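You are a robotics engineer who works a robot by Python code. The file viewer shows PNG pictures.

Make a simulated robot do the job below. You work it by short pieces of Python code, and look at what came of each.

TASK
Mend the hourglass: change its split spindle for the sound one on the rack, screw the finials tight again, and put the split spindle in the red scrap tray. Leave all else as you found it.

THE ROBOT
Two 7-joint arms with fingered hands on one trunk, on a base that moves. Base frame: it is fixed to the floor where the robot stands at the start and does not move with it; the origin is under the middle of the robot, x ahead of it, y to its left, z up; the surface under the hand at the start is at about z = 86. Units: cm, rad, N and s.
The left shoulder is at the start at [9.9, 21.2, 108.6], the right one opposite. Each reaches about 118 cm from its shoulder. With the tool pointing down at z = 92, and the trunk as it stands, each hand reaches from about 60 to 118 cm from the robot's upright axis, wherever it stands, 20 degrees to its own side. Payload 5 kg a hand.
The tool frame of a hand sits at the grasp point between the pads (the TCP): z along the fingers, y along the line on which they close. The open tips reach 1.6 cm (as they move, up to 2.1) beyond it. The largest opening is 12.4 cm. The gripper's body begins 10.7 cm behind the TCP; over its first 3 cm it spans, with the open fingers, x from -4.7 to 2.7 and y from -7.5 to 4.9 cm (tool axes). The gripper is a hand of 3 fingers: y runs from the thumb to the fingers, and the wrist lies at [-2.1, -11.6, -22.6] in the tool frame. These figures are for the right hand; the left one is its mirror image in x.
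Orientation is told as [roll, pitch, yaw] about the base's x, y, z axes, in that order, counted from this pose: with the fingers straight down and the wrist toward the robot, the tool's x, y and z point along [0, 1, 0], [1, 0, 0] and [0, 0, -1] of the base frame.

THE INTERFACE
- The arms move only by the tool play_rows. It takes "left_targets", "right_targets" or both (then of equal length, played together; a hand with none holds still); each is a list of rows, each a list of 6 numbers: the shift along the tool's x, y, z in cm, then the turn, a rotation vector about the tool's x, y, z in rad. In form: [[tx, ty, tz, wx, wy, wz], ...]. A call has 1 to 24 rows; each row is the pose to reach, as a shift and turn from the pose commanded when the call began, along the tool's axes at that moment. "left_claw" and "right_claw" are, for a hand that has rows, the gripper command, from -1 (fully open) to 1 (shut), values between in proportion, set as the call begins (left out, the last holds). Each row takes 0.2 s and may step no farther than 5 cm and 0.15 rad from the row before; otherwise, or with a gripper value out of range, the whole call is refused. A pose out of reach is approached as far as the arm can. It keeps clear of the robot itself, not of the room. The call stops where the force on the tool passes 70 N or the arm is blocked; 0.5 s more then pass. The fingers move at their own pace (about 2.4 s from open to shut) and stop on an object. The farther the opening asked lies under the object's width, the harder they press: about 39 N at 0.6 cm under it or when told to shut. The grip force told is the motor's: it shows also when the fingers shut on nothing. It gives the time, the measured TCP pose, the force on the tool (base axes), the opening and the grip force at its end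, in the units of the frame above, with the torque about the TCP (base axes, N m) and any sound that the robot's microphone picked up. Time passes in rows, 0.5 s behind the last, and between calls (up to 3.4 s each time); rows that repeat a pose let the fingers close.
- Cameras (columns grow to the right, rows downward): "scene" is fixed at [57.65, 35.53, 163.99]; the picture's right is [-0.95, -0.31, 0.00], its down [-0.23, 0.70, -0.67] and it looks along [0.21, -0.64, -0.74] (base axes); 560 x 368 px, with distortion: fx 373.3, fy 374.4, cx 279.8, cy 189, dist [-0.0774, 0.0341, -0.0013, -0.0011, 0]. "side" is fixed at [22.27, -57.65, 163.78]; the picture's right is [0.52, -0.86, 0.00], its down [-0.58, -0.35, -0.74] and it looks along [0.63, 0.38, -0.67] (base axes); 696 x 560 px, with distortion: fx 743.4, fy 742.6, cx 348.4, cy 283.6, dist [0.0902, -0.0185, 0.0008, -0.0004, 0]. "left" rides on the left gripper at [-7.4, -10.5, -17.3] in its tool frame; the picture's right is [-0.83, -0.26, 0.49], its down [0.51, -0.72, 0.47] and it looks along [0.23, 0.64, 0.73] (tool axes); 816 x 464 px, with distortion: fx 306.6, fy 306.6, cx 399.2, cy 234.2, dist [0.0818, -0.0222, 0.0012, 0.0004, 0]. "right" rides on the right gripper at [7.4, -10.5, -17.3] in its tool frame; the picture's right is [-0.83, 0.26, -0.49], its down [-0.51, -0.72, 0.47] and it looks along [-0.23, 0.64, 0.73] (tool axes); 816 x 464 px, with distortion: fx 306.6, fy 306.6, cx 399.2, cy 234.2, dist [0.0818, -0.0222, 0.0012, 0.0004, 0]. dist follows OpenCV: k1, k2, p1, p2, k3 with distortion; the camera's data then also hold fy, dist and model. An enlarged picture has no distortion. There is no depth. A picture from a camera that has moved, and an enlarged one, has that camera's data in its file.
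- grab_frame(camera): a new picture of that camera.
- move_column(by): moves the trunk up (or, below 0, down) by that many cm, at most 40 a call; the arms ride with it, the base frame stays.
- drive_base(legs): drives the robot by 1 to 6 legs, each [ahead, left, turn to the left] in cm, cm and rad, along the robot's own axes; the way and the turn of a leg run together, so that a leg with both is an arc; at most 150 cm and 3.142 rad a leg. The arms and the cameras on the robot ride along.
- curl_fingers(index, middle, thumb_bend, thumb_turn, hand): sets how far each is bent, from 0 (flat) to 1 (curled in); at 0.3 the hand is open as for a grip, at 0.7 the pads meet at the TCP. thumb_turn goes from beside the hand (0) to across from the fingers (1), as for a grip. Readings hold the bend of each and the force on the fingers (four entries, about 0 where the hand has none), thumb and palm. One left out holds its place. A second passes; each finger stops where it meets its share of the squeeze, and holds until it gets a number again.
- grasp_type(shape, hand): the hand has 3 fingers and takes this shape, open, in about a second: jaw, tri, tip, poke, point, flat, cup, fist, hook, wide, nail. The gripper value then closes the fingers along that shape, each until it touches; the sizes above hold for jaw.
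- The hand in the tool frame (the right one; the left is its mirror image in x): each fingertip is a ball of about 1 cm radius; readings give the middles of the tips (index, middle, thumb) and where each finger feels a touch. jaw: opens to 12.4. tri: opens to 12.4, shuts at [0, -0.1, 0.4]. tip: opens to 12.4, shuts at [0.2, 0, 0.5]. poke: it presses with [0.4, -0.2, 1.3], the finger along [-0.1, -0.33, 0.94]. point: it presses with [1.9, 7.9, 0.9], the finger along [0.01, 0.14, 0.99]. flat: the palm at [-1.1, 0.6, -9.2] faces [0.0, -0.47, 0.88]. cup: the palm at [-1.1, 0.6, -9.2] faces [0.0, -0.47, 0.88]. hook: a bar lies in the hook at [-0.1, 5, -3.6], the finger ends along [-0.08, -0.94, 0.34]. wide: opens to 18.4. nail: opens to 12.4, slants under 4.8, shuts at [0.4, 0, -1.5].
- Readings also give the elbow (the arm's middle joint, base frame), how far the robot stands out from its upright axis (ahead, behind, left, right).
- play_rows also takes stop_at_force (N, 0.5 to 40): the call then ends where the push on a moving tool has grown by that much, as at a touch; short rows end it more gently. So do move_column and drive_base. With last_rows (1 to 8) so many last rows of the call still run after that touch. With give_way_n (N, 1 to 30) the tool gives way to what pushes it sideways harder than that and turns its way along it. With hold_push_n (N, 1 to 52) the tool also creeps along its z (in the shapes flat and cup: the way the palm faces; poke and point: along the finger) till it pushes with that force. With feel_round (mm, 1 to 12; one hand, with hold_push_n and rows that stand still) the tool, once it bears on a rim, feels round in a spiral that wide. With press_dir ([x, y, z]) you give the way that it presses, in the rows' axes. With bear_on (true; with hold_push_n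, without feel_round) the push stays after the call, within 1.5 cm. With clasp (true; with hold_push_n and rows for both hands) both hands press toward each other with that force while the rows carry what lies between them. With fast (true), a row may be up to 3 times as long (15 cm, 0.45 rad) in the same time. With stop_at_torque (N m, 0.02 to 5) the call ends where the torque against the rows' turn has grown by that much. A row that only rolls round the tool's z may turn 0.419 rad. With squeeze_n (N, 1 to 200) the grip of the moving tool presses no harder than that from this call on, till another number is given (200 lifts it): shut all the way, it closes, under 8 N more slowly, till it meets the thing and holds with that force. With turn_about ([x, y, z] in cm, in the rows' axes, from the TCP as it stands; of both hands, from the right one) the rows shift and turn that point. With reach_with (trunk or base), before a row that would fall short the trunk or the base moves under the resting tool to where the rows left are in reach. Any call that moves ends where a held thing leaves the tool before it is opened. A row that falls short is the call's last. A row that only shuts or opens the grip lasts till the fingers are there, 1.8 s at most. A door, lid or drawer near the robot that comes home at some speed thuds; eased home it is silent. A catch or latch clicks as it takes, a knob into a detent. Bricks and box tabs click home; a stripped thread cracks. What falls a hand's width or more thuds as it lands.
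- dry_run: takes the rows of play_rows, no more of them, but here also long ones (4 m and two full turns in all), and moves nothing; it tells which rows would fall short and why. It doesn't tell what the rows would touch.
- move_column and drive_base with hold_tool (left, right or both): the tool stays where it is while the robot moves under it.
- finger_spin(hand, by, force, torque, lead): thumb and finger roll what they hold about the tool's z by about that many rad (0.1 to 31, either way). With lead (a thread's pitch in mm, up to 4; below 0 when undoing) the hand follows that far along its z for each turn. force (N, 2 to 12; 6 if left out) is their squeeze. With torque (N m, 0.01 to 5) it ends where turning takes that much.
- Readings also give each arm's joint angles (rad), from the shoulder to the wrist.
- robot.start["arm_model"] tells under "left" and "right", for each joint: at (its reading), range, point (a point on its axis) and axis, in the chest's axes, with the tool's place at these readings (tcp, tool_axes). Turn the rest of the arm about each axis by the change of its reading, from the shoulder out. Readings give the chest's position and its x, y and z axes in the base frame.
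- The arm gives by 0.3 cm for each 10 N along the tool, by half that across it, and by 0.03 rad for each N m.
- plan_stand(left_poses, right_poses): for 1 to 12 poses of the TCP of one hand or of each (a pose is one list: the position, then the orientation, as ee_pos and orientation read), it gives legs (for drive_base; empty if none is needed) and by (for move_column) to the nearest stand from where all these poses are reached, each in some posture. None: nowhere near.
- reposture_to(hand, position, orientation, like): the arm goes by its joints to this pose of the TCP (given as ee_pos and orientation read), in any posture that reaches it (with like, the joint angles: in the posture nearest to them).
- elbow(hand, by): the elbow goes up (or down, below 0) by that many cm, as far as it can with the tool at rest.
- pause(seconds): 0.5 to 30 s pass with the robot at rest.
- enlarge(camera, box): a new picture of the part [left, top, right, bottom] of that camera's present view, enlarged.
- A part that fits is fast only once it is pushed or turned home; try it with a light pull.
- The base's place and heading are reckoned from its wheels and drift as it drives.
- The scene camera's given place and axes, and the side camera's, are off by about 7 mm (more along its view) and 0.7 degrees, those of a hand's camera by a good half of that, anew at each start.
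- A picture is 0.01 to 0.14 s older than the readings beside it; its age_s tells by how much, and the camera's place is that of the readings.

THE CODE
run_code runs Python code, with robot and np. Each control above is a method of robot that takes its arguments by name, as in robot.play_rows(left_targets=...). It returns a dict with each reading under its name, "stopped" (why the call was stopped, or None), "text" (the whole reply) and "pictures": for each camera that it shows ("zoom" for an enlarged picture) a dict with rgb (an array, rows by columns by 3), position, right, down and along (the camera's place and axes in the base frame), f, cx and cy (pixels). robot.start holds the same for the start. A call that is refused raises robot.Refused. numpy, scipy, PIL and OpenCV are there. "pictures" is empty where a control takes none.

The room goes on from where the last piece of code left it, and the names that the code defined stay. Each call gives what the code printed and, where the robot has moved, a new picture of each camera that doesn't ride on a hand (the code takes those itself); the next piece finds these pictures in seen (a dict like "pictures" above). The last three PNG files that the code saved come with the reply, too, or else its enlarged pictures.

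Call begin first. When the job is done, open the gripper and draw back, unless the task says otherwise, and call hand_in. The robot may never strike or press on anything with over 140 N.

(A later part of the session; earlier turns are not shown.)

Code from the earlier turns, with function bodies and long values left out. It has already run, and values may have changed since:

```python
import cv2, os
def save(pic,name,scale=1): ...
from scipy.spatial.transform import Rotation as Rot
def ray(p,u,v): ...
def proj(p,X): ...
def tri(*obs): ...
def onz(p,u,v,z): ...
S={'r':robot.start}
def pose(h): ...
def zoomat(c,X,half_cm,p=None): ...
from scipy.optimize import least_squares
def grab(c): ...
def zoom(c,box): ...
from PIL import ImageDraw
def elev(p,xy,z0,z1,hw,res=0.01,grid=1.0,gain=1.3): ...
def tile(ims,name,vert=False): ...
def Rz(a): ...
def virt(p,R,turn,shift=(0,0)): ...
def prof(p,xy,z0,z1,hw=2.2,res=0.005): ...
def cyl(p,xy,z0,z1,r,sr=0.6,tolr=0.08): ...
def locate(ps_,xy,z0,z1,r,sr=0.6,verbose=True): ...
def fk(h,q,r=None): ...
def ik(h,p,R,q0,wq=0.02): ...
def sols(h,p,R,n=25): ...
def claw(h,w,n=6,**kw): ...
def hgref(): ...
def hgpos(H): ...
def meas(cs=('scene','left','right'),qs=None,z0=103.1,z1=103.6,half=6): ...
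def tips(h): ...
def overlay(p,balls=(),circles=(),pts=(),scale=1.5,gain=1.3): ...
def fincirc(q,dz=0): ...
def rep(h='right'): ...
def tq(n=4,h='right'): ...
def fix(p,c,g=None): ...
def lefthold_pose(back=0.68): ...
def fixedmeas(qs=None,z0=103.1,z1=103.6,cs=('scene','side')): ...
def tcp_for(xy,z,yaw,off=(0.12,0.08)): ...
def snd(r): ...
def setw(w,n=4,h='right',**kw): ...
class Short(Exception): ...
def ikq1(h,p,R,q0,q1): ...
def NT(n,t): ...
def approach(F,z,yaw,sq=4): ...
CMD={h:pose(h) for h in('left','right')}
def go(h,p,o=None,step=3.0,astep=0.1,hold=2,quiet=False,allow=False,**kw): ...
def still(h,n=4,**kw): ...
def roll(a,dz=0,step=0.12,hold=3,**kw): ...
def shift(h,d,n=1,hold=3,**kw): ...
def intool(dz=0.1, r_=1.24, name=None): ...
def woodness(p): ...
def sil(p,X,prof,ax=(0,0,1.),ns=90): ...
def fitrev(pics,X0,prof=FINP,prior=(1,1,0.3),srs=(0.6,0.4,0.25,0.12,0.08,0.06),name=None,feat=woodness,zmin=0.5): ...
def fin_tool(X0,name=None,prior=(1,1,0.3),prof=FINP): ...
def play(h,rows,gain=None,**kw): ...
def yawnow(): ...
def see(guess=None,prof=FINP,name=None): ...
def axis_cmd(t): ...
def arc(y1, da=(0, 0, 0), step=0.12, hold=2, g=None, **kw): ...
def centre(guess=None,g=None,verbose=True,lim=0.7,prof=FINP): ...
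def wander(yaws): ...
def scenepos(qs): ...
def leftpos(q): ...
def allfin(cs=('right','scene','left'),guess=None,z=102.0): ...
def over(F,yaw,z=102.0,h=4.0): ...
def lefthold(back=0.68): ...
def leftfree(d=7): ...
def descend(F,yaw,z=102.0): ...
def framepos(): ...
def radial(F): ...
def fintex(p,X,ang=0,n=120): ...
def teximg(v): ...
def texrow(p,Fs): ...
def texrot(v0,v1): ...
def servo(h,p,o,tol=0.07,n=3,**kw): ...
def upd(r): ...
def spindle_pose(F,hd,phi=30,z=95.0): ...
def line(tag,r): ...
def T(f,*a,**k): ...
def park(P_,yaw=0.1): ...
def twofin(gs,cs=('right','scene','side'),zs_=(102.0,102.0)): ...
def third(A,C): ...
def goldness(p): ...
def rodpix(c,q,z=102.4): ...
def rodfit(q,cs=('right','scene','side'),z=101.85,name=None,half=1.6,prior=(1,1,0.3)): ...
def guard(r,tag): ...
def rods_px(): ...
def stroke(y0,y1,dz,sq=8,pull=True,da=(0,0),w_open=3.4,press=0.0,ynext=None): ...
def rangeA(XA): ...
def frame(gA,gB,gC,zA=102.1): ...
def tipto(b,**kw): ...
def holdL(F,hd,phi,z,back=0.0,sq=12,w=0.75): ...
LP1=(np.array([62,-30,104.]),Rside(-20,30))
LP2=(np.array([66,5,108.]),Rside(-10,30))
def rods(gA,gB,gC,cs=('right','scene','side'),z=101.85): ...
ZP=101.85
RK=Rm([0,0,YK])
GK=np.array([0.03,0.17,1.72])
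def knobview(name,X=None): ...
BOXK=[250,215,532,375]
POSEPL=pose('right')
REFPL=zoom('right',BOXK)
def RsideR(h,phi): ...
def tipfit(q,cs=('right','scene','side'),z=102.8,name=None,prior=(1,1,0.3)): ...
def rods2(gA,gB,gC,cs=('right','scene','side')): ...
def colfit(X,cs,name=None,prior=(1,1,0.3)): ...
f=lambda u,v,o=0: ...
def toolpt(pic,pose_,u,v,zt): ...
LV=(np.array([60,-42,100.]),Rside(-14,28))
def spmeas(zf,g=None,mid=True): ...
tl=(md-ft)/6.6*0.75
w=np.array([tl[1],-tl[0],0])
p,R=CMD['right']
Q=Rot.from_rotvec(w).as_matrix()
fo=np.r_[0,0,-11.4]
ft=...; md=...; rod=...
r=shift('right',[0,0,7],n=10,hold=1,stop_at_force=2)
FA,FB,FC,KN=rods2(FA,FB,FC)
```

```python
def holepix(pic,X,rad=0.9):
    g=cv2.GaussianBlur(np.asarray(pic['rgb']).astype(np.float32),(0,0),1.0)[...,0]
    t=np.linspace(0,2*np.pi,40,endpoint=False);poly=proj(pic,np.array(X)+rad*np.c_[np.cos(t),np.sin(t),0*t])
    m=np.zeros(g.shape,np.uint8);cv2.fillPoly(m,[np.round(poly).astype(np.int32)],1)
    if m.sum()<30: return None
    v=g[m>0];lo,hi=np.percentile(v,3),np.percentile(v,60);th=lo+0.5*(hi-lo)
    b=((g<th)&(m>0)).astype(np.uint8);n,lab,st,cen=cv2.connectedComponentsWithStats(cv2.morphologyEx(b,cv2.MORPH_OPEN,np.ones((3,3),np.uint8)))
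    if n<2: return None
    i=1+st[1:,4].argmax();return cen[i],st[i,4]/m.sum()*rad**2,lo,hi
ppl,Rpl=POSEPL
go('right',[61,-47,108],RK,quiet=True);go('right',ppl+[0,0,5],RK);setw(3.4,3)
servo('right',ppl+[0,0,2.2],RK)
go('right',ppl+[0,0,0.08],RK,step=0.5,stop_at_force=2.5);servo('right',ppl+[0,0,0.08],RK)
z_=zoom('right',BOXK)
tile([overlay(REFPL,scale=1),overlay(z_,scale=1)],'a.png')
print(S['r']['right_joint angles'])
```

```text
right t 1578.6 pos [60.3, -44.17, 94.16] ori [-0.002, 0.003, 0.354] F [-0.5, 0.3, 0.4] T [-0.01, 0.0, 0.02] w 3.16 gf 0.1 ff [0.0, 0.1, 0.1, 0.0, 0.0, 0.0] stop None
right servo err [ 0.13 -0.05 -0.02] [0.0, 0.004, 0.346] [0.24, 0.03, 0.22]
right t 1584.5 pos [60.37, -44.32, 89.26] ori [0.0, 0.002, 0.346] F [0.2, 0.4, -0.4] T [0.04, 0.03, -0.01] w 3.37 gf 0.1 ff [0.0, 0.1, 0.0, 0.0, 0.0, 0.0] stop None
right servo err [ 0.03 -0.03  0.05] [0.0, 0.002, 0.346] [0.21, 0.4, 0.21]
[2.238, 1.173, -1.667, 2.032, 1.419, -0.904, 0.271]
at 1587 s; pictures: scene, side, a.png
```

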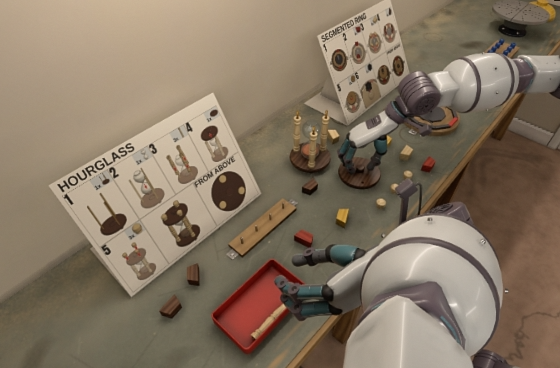

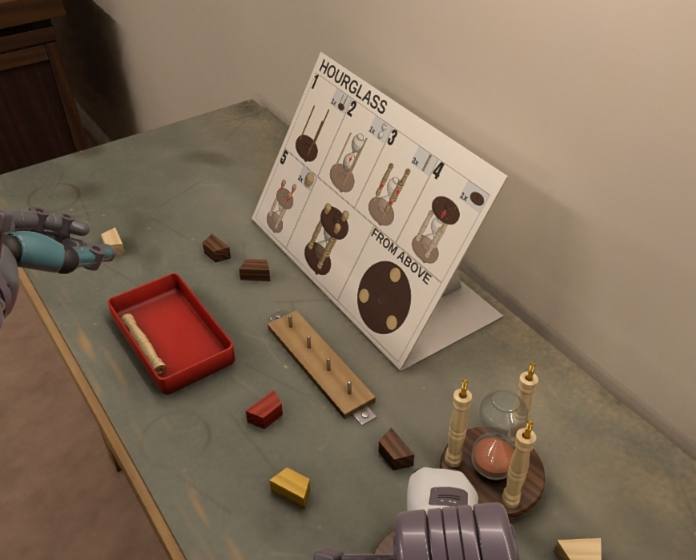

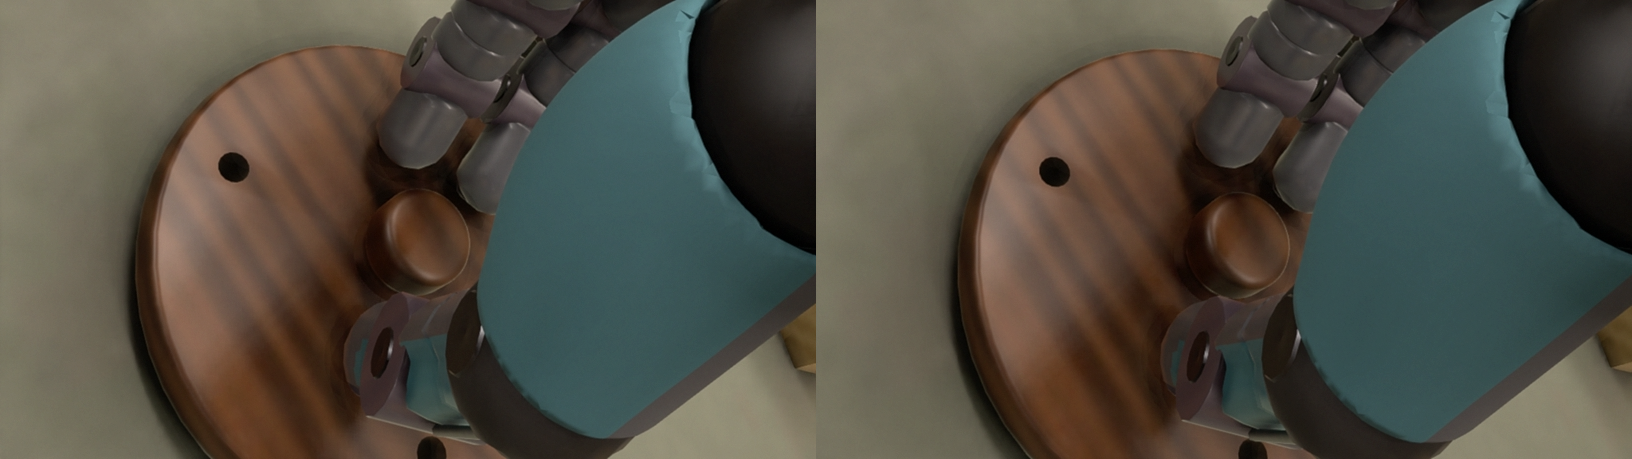

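```python
r=setw(0.9,7,squeeze_n=8);line('grip',r)
r=shift('right',[0,0,1.5],n=5,hold=3);line('up',r)
go('right',[60.5,-44.3,111],RK,step=2)
go('right',np.r_[KN,ZP]-RK@GK+[0,0,7.5],RK,step=1.5)
go('left',*LP1,quiet=True);go('left',*LV)
def platemeas(name=None,zt=None):
    p,R=pose('right');zt=p[2]-1.72 if zt is None else zt
    out=[];ims=[]
    base={c:grab(c) for c in ('left','scene','right')}
    for nm,q in zip('ABC',(FA,FB,FC)):
        X=np.r_[q+PD,zt];ob=[]
        for c in HV[nm]:
            z=zoomat(c,X,1.8,base[c]);h=holepix(z,X)
            im=overlay(z,pts=[X],scale=1)
            if h is not None:
                ImageDraw.Draw(im).ellipse([h[0][0]-3,h[0][1]-3,h[0][0]+3,h[0][1]+3],fill=(0,255,0));ob.append((z,*h[0]))
                print(nm,c,onz(z,*h[0],zt)[:2]-q,round(h[1],2),end=' | ')
            ims.append(im.resize((int(im.width*300/im.height),300)))
        Y,e=tri(*ob) if len(ob)>1 else (None,None);print(Y,e);out.append(Y)
    if name: tile([tile(ims[i:i+3],None) for i in range(0,len(ims),3)],name,vert=True)
    return out
PD=np.zeros(2);HV={'A':('left','scene','right'),'B':('left','scene','right'),'C':('left','scene','right')}
RODS=[tipfit(q,('left','scene'))[0] for q in (FA,FB,FC)];print(RODS)
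H=platemeas('a.png')
save(zoomat('left',np.r_[KN,104],10),'b.png');save(zoomat('scene',np.r_[KN,104],10),'c.png',1.5)
```

```text
grip e [-0.04 -0.17  0.05] z 89.21 yaw 0.346 mF [0.04, -0.03, 0.26] Tz 0.01 w 1.75 ff [3.9, 2.5, 5.8] | L [-0.08, -0.03, -0.11] 2.98 
up e [-0.07 -0.04  0.02] z 90.68 yaw 0.346 mF [-0.07, -0.02, -1.0] Tz 0.0 w 1.74 ff [3.7, 2.7, 5.7] | L [-0.16, 0.11, -0.15] 2.98 
right t 1593.8 pos [60.63, -44.38, 111.12] ori [0.001, 0.0, 0.346] F [0.5, -0.4, -1.1] T [-0.02, 0.03, 0.0] w 1.74 gf 8.3 ff [3.7, 3.0, 0.0, 0.0, 5.7, 0.0] stop None
right t 1596.7 pos [75.33, -45.43, 111.2] ori [0.001, -0.001, 0.346] F [-1.1, -0.6, -0.6] T [-0.03, -0.01, 0.05] w 1.74 gf 7.9 ff [3.7, 2.9, 0.0, 0.0, 5.6, 0.0] stop None
left t 1601.7 pos [59.92, -41.9, 100.19] ori [-1.084, -0.006, 1.326] F [0.4, 0.6, 0.3] T [0.03, 0.0, 0.0] w 2.98 gf 0.0 ff [0.0, 0.0, 0.0, 0.0, 0.0, 0.0] stop None
[array([ 74.12, -40.58, 102.8 ]), array([ 80.19, -46.25, 102.68]), array([ 72.55, -48.42, 102.94])]
A left [0.21 0.1 ] 0.13 | A scene [-0.06 -0.02] 0.13 | A right [-0.26 -0.13] 0.15 | [ 74.03 -40.93 109.54] [0.08, 0.09, 0.13]
B left [-0.55  0.15] 0.15 | B scene [-0.11  0.45] 0.13 | B right [-0.2   0.61] 0.05 | [ 80.09 -45.81 109.45] [0.19, 0.04, 0.21]
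C left [-0.73 -0.01] 0.07 | C scene [0.66 0.05] 0.14 | C right [-0.26 -0.04] 0.14 | [ 72.9  -48.78 109.31] [0.1, 0.4, 0.42]
at 1602 s; pictures: scene, side, a.png, b.png, c.png
```

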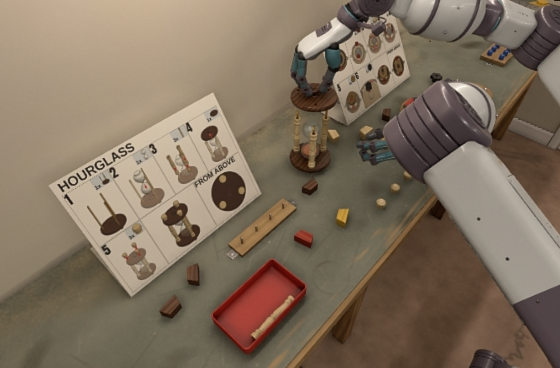

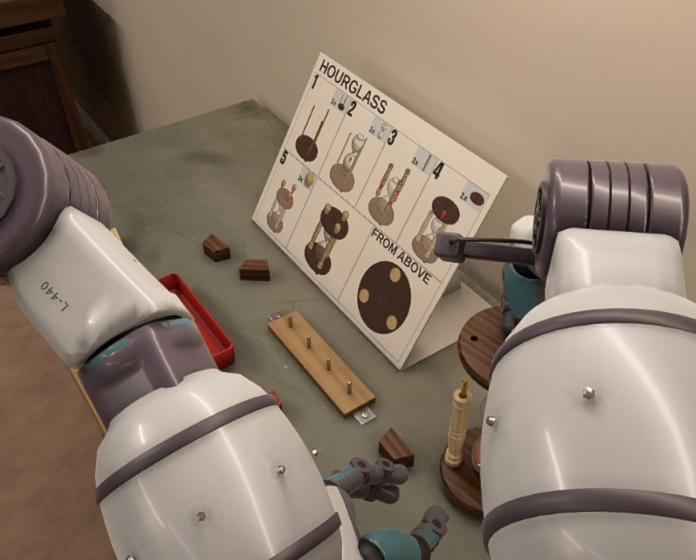

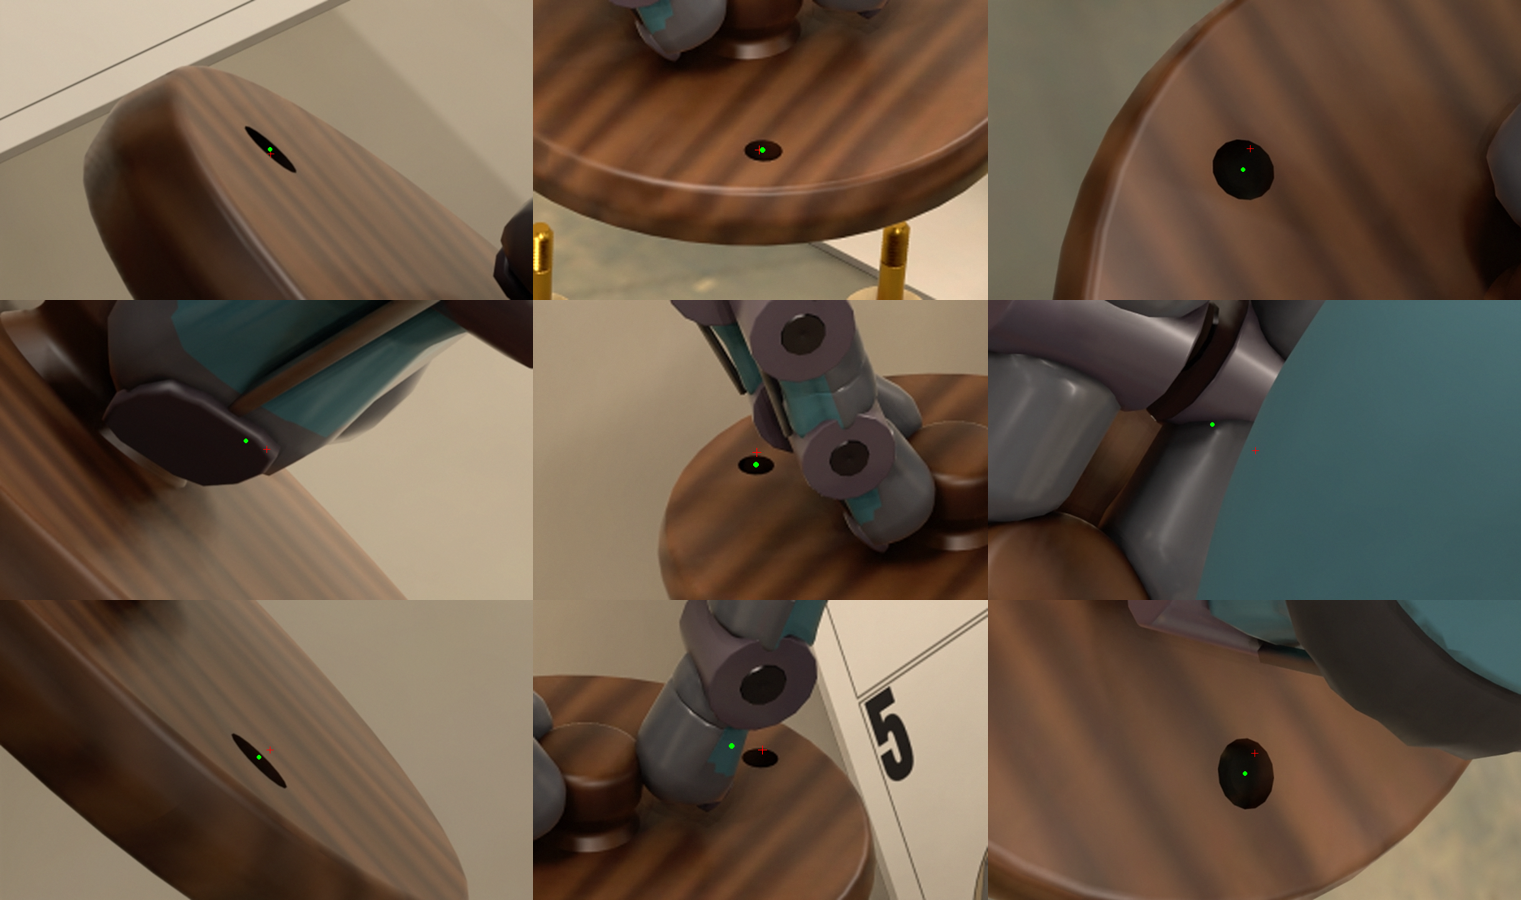

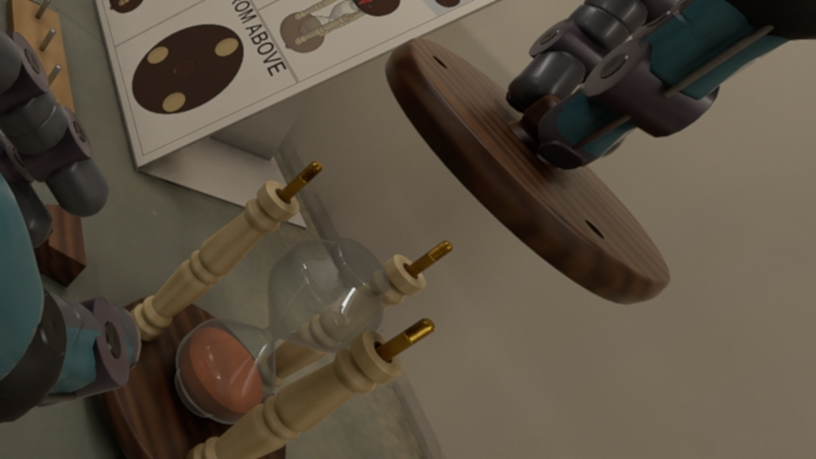

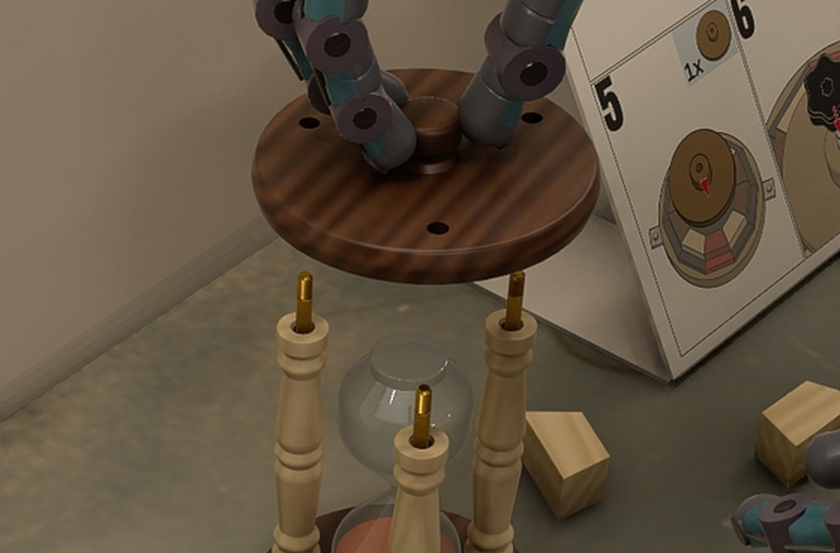

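```python
def holepix(pic,X,rad=0.75):
    g=cv2.GaussianBlur(np.asarray(pic['rgb']).astype(np.float32),(0,0),1.0).sum(-1)
    t=np.linspace(0,2*np.pi,40,endpoint=False);poly=np.vstack([proj(pic,np.array(X)+[0,0,dz]+rad*np.c_[np.cos(t),np.sin(t),0*t]) for dz in (-0.15,0.15)])
    m=np.zeros(g.shape,np.uint8);cv2.fillConvexPoly(m,cv2.convexHull(np.round(poly).astype(np.int32)),1)
    v=g[m>0];lo,hi=np.percentile(v,2),np.percentile(v,60);th=lo+0.4*(hi-lo)
    b=((g<th)&(m>0)).astype(np.uint8);n,lab,st,cen=cv2.connectedComponentsWithStats(cv2.morphologyEx(b,cv2.MORPH_OPEN,np.ones((3,3),np.uint8)))
    if n<2: return None
    c0=proj(pic,X)[0];sc=[st[i,4]/(1+(np.linalg.norm(cen[i]-c0)/np.sqrt(st[1:,4].max()))**2) for i in range(1,n)]
    i=1+int(np.argmax(sc));return cen[i],st[i,4]/m.sum()*rad**2,lo,hi
RQ={'A':FA,'B':FB,'C':FC}
def rodlat(c,nm,z0=101.0,z1=101.6,base=None):
    o=cyl(zoomat(c,np.r_[RQ[nm],101.5],2.0,base),RQ[nm],z0,z1,0.29,sr=0.4,tolr=0.04);return o[0],o[1]
RL={('scene',nm):rodlat('scene',nm,101.9,102.5) for nm in 'ABC'}
for nm in 'AC': print(nm,rodlat('left',nm,101.9,102.5),rodlat('left',nm))
print(RL)
def plateerr(name=None):
    p,R=pose('right');zt=p[2]-1.72;base={c:grab(c) for c in ('left','scene')};A_=[];b_=[];ims=[];ob={}
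    for c,nm in [('left','A'),('left','C'),('scene','A'),('scene','B'),('scene','C')]:
        q=RQ[nm];X=np.r_[q,zt];z=zoomat(c,X,1.8,base[c]);h=holepix(z,X)
        e,l=RL[(c,nm)] if c=='scene' else rodlat(c,nm,base=base[c])
        Y=onz(z,*h[0],zt)[:2];d=e@Y-l;rr=q-KN;A_.append([e[0],e[1],e@np.array([-rr[1],rr[0]])]);b_.append(d);ob[(c,nm)]=(z,*h[0])
        im=overlay(z,pts=[X],scale=1);ImageDraw.Draw(im).ellipse([h[0][0]-3,h[0][1]-3,h[0][0]+3,h[0][1]+3],fill=(0,255,0));ims.append(im.resize((int(im.width*220/im.height),220)))
    s=np.linalg.lstsq(np.array(A_),np.array(b_),rcond=None)[0]
    print('lat',np.array(b_),'plate-rods',s.round(3).tolist(),'res',np.array(A_)@s-b_,'z',[round(float(tri(ob[('left',k)],ob[('scene',k)])[0][2]),2) for k in 'AC'])
    if name: tile(ims,name)
    return s
r=shift('right',[0.1,0.1,106.5-pose('right')[0][2]],n=6,hold=3);line('dn',r)
s=plateerr('a.png')
save(zoomat('left',np.r_[KN,102],7),'b.png');save(zoomat('scene',np.r_[KN,102],7),'c.png',1.5)
```

```text
A (array([ 0.28, -0.96]), np.float64(59.70251262852601)) (array([ 0.28, -0.96]), np.float64(59.70251262852601))
C (array([ 0.02, -1.  ]), np.float64(49.68625773278778)) (array([ 0.02, -1.  ]), np.float64(49.681257732787785))
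{('scene', 'A'): (array([-0.98, -0.21]), np.float64(-64.08261268737039)), ('scene', 'B'): (array([-0.97, -0.26]), np.float64(-65.25624239888836)), ('scene', 'C'): (array([-0.99, -0.17]), np.float64(-63.19566032761186))}
dn e [-0.01 -0.12 -0.08] z 106.26 yaw 0.347 mF [-0.14, -0.25, -1.07] Tz -0.01 w 1.67 ff [4.0, 2.8, 5.6] | L [0.12, 0.03, 0.23] 2.98 
lat [ 0.43  0.4  -0.13 -0.21 -0.26] plate-rods [0.281, -0.358, 0.014] res [-0.  0. -0. -0.  0.] z [104.59, 104.34]
at 1604 s; pictures: scene, side, a.png, b.png, c.png
```

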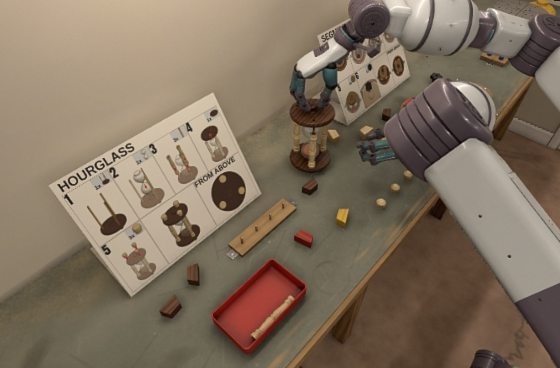

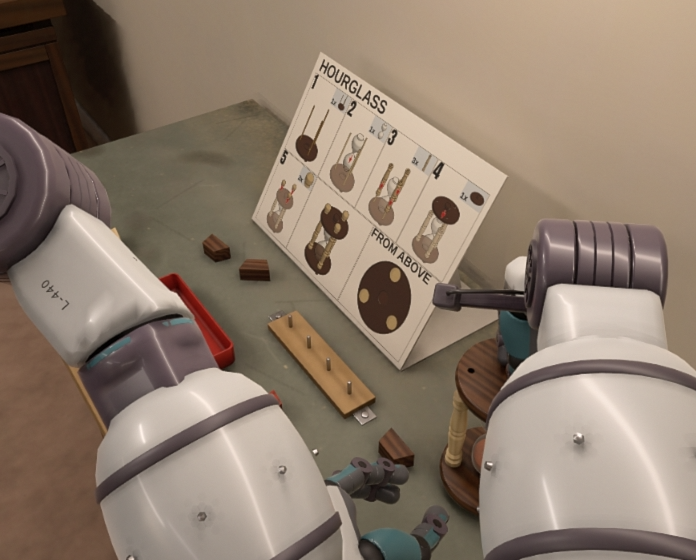

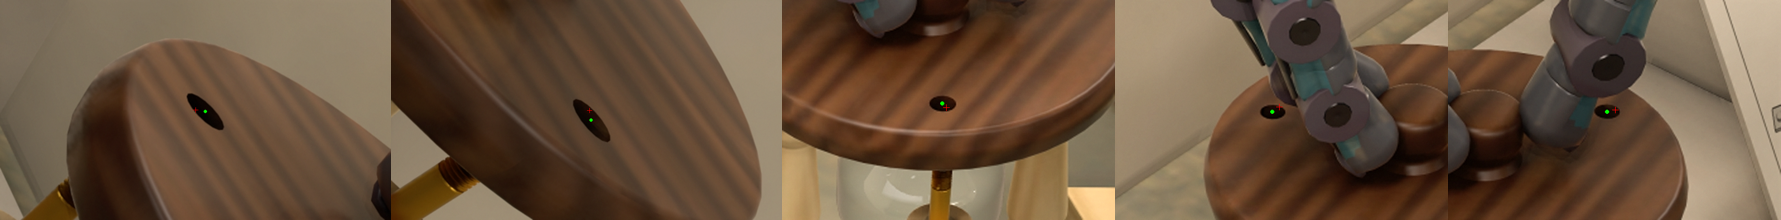

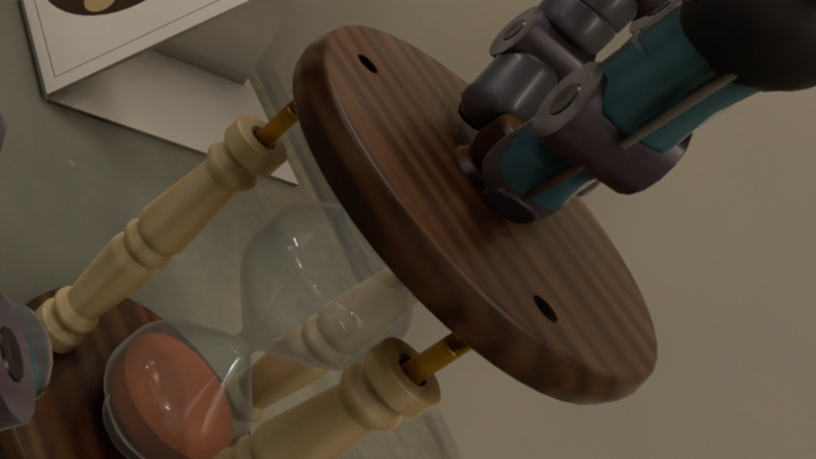

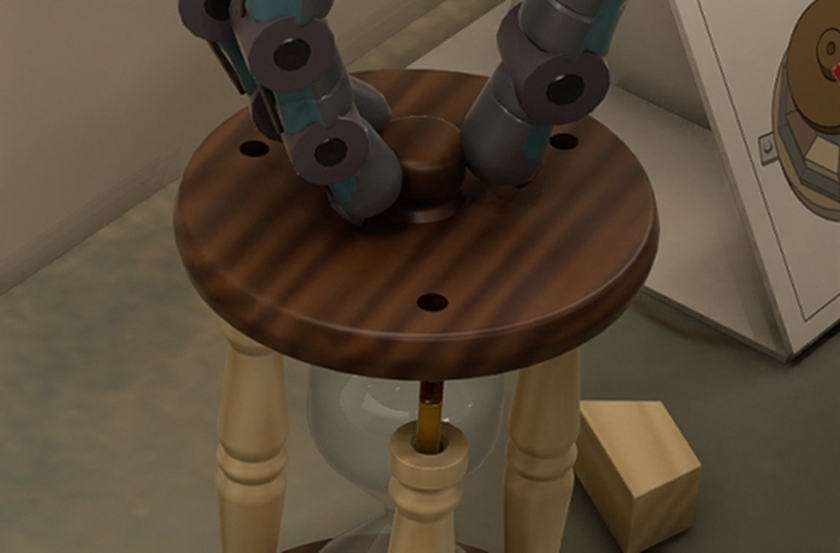

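```python
def platetilt():
    p,R=pose('right');zt=p[2]-1.72;base={c:grab(c) for c in ('left','scene','right')};ob=[]
    for c,nm in [('left','A'),('left','C'),('scene','A'),('scene','B'),('scene','C'),('right','A'),('right','C')]:
        X=np.r_[RQ[nm],zt];z=zoomat(c,X,1.8,base[c]);h=holepix(z,X);ob.append((c,nm,z,h[0]))
    th=np.arctan2(*(FA-KN)[::-1]);L={nm:4.6*np.array([np.cos(th+a_),np.sin(th+a_),0]) for nm,a_ in zip('ABC',(0,-2*np.pi/3,2*np.pi/3))}
    def f(x_):
        Q=Rot.from_rotvec(x_[:3]).as_matrix();o=[]
        for c,nm,z,uv in ob:
            j=3+3*['left','scene','right'].index(c);X=np.r_[KN,zt]+x_[j:j+3]+Q@L[nm];oo,d=ray(z,*uv);e=X-oo;o+=list(e-d*(e@d))
        return np.r_[o,0.02*x_[3:]]
    s=least_squares(f,np.zeros(12));print('plate rot',s.x[:3].round(3).tolist(),'res',np.abs(s.fun).max().round(3));return s.x[:3]
shift('right',[0,0,0.35],hold=2)
w=platetilt();w[2]=s[2]
p,R=CMD['right'];Q=Rot.from_rotvec(-w).as_matrix();g=R@np.array([0,0.17,2.4])
go('right',p+g-Q@g-np.r_[s[:2],0]*0.9,Q@R,hold=3)
w=platetilt();s=plateerr('a.png')
```

```text
plate rot [0.031, 0.012, 0.015] res 0.007
right t 1605.1 pos [75.19, -45.06, 106.71] ori [-0.033, 0.004, 0.333] F [-0.5, 0.9, -1.8] T [-0.05, -0.02, 0.02] w 1.67 gf 8.3 ff [4.2, 2.9, 0.0, 0.0, 5.7, 0.0] stop None
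plate rot [-0.002, 0.002, 0.001] res 0.005
lat [-0.09 -0.06  0.1   0.09  0.1 ] plate-rods [-0.113, 0.057, 0.0] res [ 0. -0.  0.  0. -0.] z [105.02, 105.03]
at 1605 s; pictures: scene, side, a.png
```

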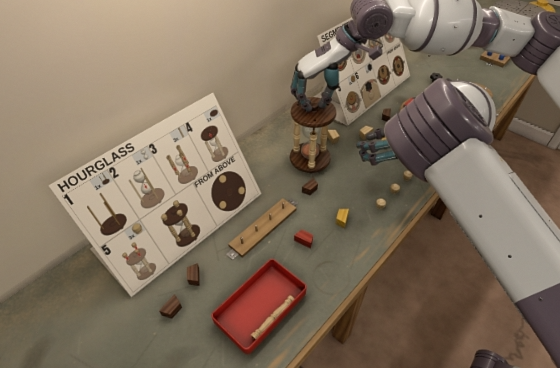

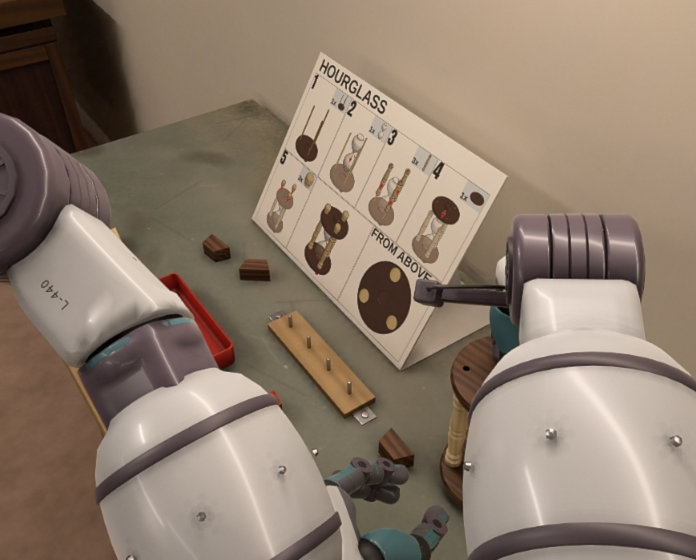

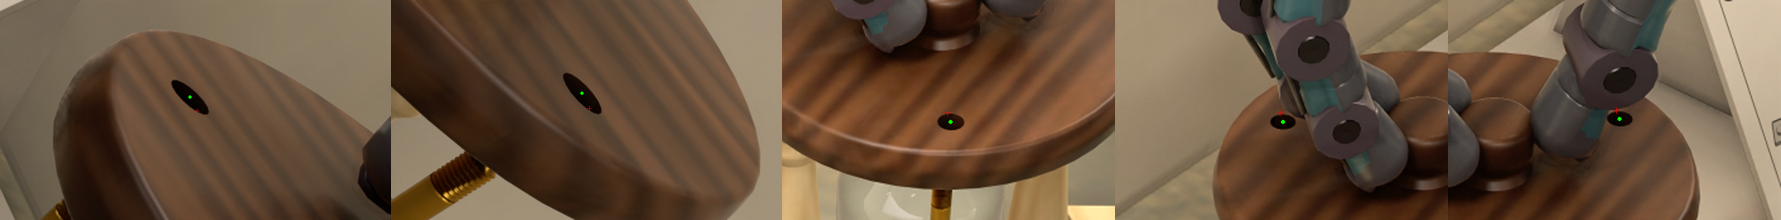

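```python
for k in range(7):
    r=shift('right',np.r_[-0.7*s[:2],-0.25 if k<2 else -0.18],hold=3);line('dn',r)
    s=plateerr()
    if r['right_mean force'][2]>-0.1: break
platetilt()
save(zoomat('left',np.r_[KN,102],7),'b.png');save(zoom('right',BOXK),'c.png')
```

```text
dn e [ 0.04 -0.03 -0.08] z 106.36 yaw 0.333 mF [0.08, -0.15, -0.89] Tz -0.01 w 1.64 ff [3.6, 2.9, 5.6] | L [-0.16, -0.18, 0.4] 2.98 
lat [-0.1  -0.11 -0.03 -0.03 -0.03] plate-rods [0.008, 0.106, 0.0] res [-0.  0. -0. -0.  0.] z [104.74, 104.74]
dn e [-0.06  0.04 -0.09] z 106.1 yaw 0.333 mF [0.51, 0.35, -0.76] Tz 0.02 w 1.6 ff [3.0, 3.0, 5.4] | L [-0.18, -0.09, 0.23] 2.98 
lat [-0.1  -0.11 -0.06 -0.06 -0.06] plate-rods [0.037, 0.112, 0.0] res [ 0.   -0.    0.   -0.01  0.01] z [104.42, 104.56]
dn e [-0.03 -0.03 -0.06] z 105.95 yaw 0.333 mF [0.1, -0.03, -1.02] Tz 0.02 w 1.6 ff [3.1, 3.1, 5.4] | L [-0.18, -0.02, -0.33] 2.98 
lat [0.01 0.01 0.02 0.03 0.01] plate-rods [-0.013, -0.014, -0.0] res [-0.    0.   -0.   -0.01  0.01] z [104.28, 104.42]
dn e [-0.11  0.04 -0.07] z 105.76 yaw 0.333 mF [0.19, -0.02, -1.15] Tz -0.01 w 1.65 ff [3.7, 2.6, 5.5] | L [-0.14, 0.09, 0.41] 2.98 
lat [-0.03 -0.08 -0.09  0.07  0.08] plate-rods [-0.021, 0.016, -0.023] res [ 0.01 -0.01  0.   -0.01  0.01] z [104.17, 104.29]
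dn e [ 0.05  0.   -0.06] z 105.59 yaw 0.335 mF [0.19, 0.07, -0.91] Tz 0.04 w 1.65 ff [3.7, 2.7, 5.5] | L [0.22, -0.23, 0.06] 2.98 
lat [ 0.19 -0.08 -0.09  0.05  0.05] plate-rods [0.029, -0.098, -0.028] res [-0.09  0.09 -0.05  0.01  0.02] z [103.9, 104.07]
dn e [ 0.08 -0.14 -0.01] z 105.46 yaw 0.335 mF [-0.07, -0.04, -0.87] Tz 0.01 w 1.65 ff [3.7, 2.7, 5.5] | L [-0.11, -0.23, -0.16] 2.98 
lat [ 0.07 -0.09 -0.12  0.04  0.04] plate-rods [0.03, -0.027, -0.026] res [-0.04  0.04 -0.02 -0.    0.01] z [103.7, 103.86]
dn e [-0.05 -0.03 -0.02] z 105.27 yaw 0.335 mF [0.75, -0.15, -0.91] Tz 0.04 w 1.65 ff [3.5, 3.1, 5.4] | L [0.16, 0.08, 0.19] 2.98 
lat [-0.58 -0.07  0.02  0.1   0.13] plate-rods [-0.176, 0.317, 0.007] res [ 0.22 -0.23  0.12 -0.03 -0.03] z [103.44, 103.78]
plate rot [-0.041, 0.012, -0.015] res 0.011
at 1612 s; pictures: scene, side, b.png, c.png
```

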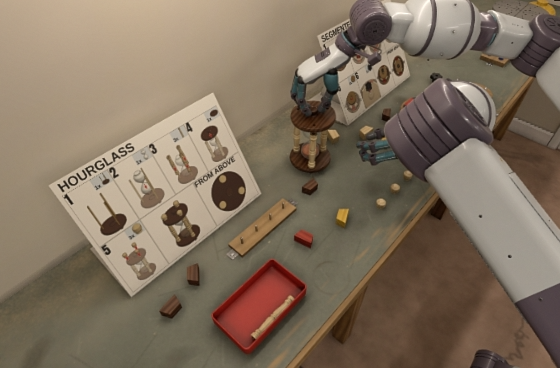

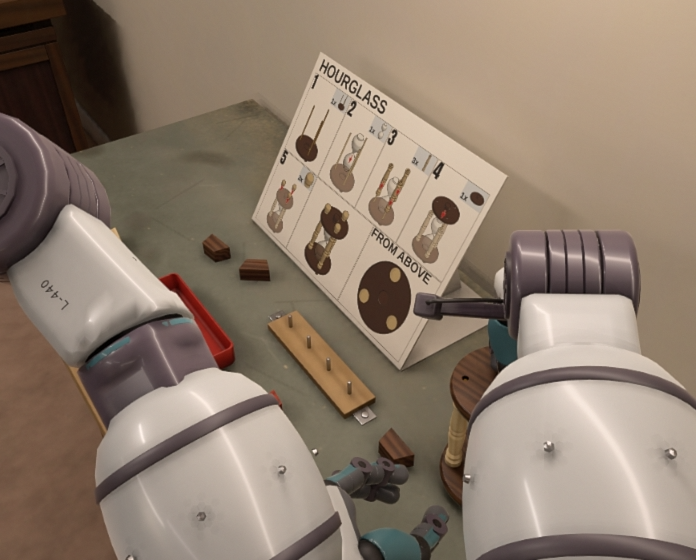

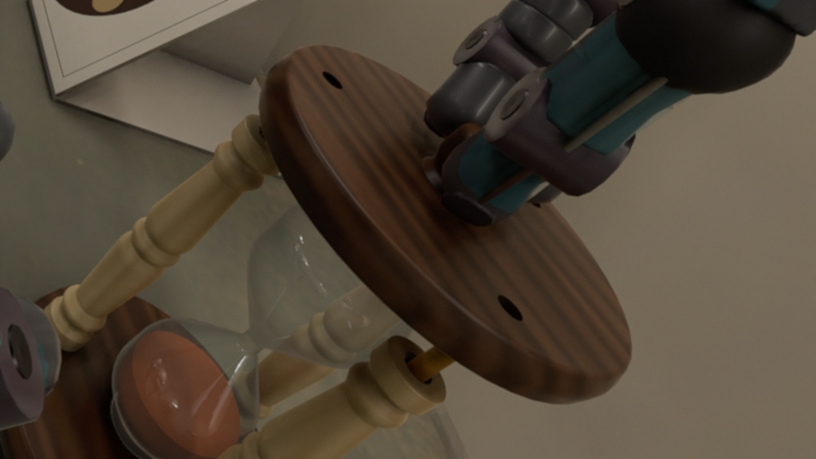

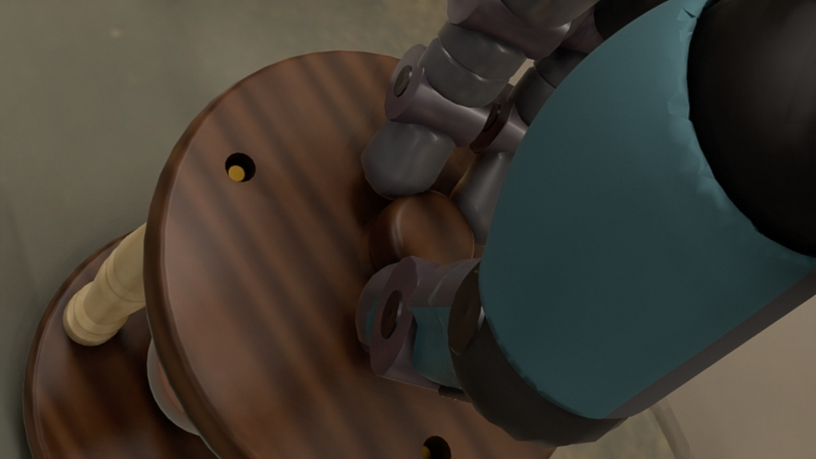

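```python
p,R=CMD['right'];Q=Rot.from_rotvec([0.03,-0.006,-0.005]).as_matrix();g=R@np.array([0,0.17,2.6])
r=go('right',p+g-Q@g+[0.03,0,-0.1],Q@R,hold=3,astep=0.012);line('lvl',r)
for k in range(10):
    r=shift('right',[0,0,-0.22],hold=3);line('dn',r)
    F=np.array(r['right_mean force'])
    if F[2]>0.2 or np.linalg.norm(F[:2])>1.6: break
save(zoomat('left',np.r_[KN,101],7),'b.png');save(zoom('right',BOXK),'c.png');save(zoomat('scene',np.r_[KN,101],7),'a.png',1.5)
```

```text
right t 1612.8 pos [75.29, -45.07, 105.27] ori [-0.003, -0.013, 0.324] F [0.6, 0.1, -1.2] T [0.0, 0.03, 0.01] w 1.63 gf 7.9 ff [3.4, 3.1, 0.1, 0.0, 5.4, 0.1] stop None
lvl e [-0.03 -0.03  0.08] z 105.27 yaw 0.324 mF [0.64, -0.15, -0.7] Tz 0.01 w 1.63 ff [3.4, 3.1, 5.4] | L [0.09, 0.35, -0.09] 2.98 
dn e [-0.12 -0.08  0.1 ] z 105.07 yaw 0.324 mF [-0.07, -0.04, -0.88] Tz 0.01 w 1.46 ff [3.1, 3.9, 5.7] | L [0.2, 0.01, -0.18] 2.98 
dn e [-0.15 -0.07 -0.02] z 104.73 yaw 0.324 mF [0.45, 0.23, -1.2] Tz 0.05 w 1.46 ff [3.0, 4.0, 5.7] | L [-0.14, 0.0, -0.49] 2.98 
dn e [-0.07  0.03 -0.08] z 104.45 yaw 0.324 mF [0.12, 0.4, -1.17] Tz -0.02 w 1.46 ff [3.2, 4.0, 5.8] | L [0.05, 0.27, 0.46] 2.98 
dn e [-0.03  0.05 -0.03] z 104.28 yaw 0.324 mF [-0.39, -0.32, -0.77] Tz 0.02 w 1.47 ff [3.6, 3.5, 5.8] | L [-0.27, 0.11, 0.24] 2.98 
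dn e [-0.03 -0.02 -0.03] z 104.06 yaw 0.324 mF [-0.18, -0.38, -1.01] Tz 0.0 w 1.47 ff [3.6, 3.6, 5.8] | L [-0.37, 0.1, 0.05] 2.98 
dn e [-0.04 -0.01 -0.03] z 103.84 yaw 0.324 mF [-0.46, -0.23, -0.87] Tz 0.0 w 1.47 ff [3.6, 3.6, 5.8] | L [0.17, -0.11, 0.42] 2.98 
dn e [0.03 0.   0.01] z 103.66 yaw 0.325 mF [0.22, -0.07, 1.08] Tz 0.03 w 1.68 ff [5.6, 4.5, 6.3] | L [0.05, 0.43, -0.06] 2.98
at 1619 s; pictures: scene, side, b.png, c.png, a.png
```

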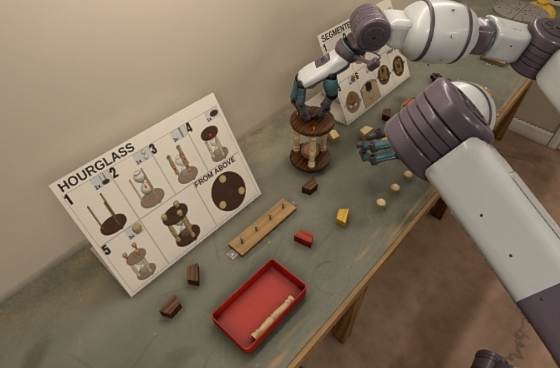

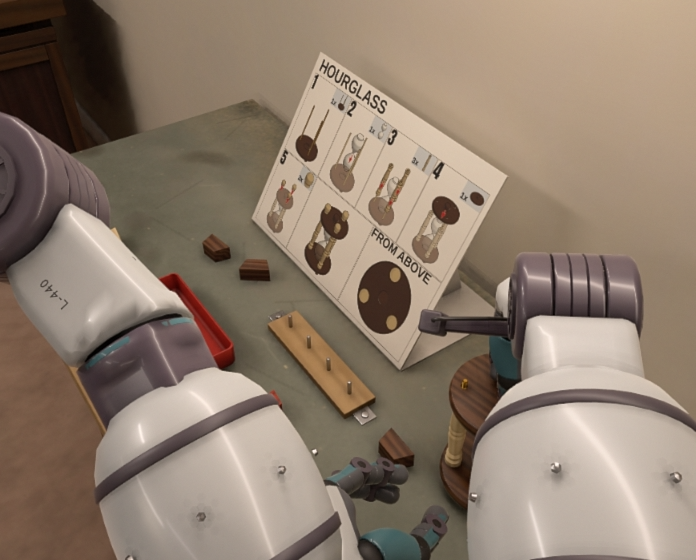

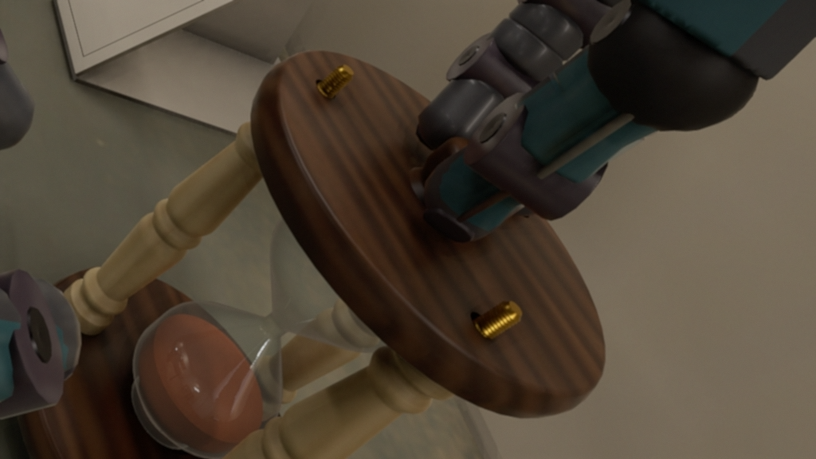

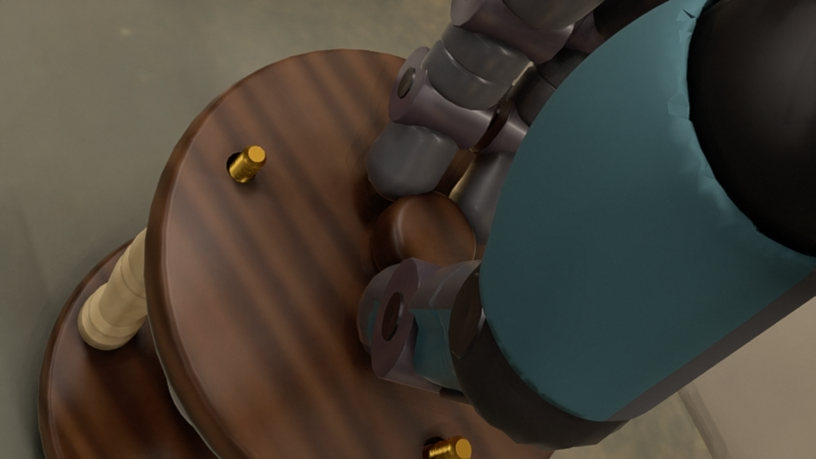

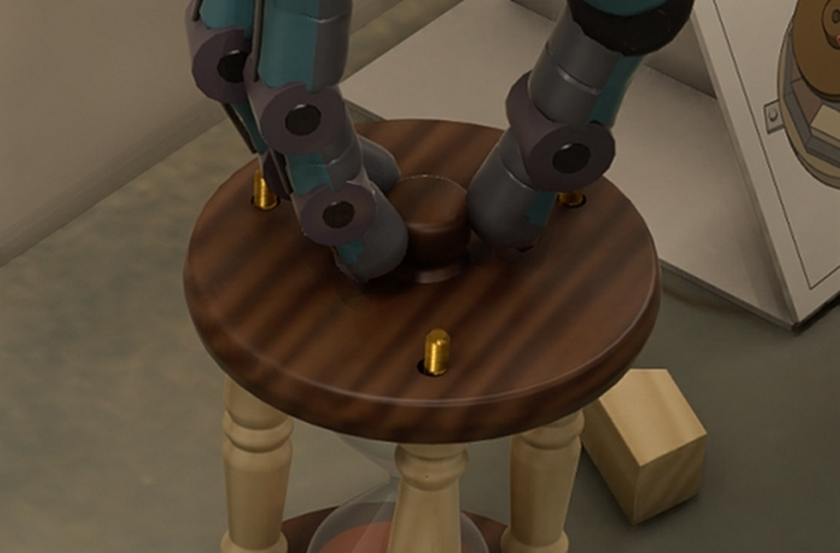

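```python
line('open',setw(3.2,7))
shift('right',[0,0,5],n=6,hold=1,stop_at_force=2)
go('left',*LP1,quiet=True);go('left',*LP2)
go('right',[68,-58,114],[0,0,0.7])
FA,FB,FC,KN=rods(FA,FB,FC)
ims=[overlay(zoomat(c,np.r_[KN,102],7),circles=[(np.r_[KN,101.85+1.6],1.18),(np.r_[KN,101.6],6.2)],pts=[np.r_[q,102.85] for q in (FA,FB,FC)],scale=1) for c in ('right','side')]
tile(ims,'a.png')
tile([elev(zoomat('scene',np.r_[q,102],2.5),q,100.5,103.5,1.2,res=0.008,grid=0.5) for q in (FA,FB,FC)],'b.png')
```

```text
open e [ 0.09  0.09 -0.04] z 103.61 yaw 0.325 mF [-0.06, 0.1, 0.36] Tz -0.01 w 3.17 ff [0.0, 0.0, 0.1] | L [-0.35, -0.07, 0.08] 2.98 
left t 1629.2 pos [66.12, 4.68, 107.64] ori [-1.045, 0.002, 1.4] F [0.2, 0.7, 0.4] T [0.03, -0.02, -0.01] w 2.98 gf 0.1 ff [0.0, 0.0, 0.1, 0.0, 0.0, 0.0] stop None
right t 1631.0 pos [68.08, -58.14, 114.12] ori [-0.001, 0.002, 0.695] F [0.9, -0.1, 0.1] T [-0.04, 0.01, -0.03] w 3.15 gf 0.1 ff [0.0, 0.1, 0.0, 0.0, 0.0, 0.0] stop None
[(array([ 74.21, -40.95, 101.7 ]), 86), (array([ 80.18, -46.23, 101.7 ]), 94), (array([ 72.61, -48.75, 101.71]), 80)]
frame [ 75.66 -45.31] 78.40699263612659 [7.98, 7.98, 7.96]
at 1631 s; pictures: scene, side, a.png, b.png
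```

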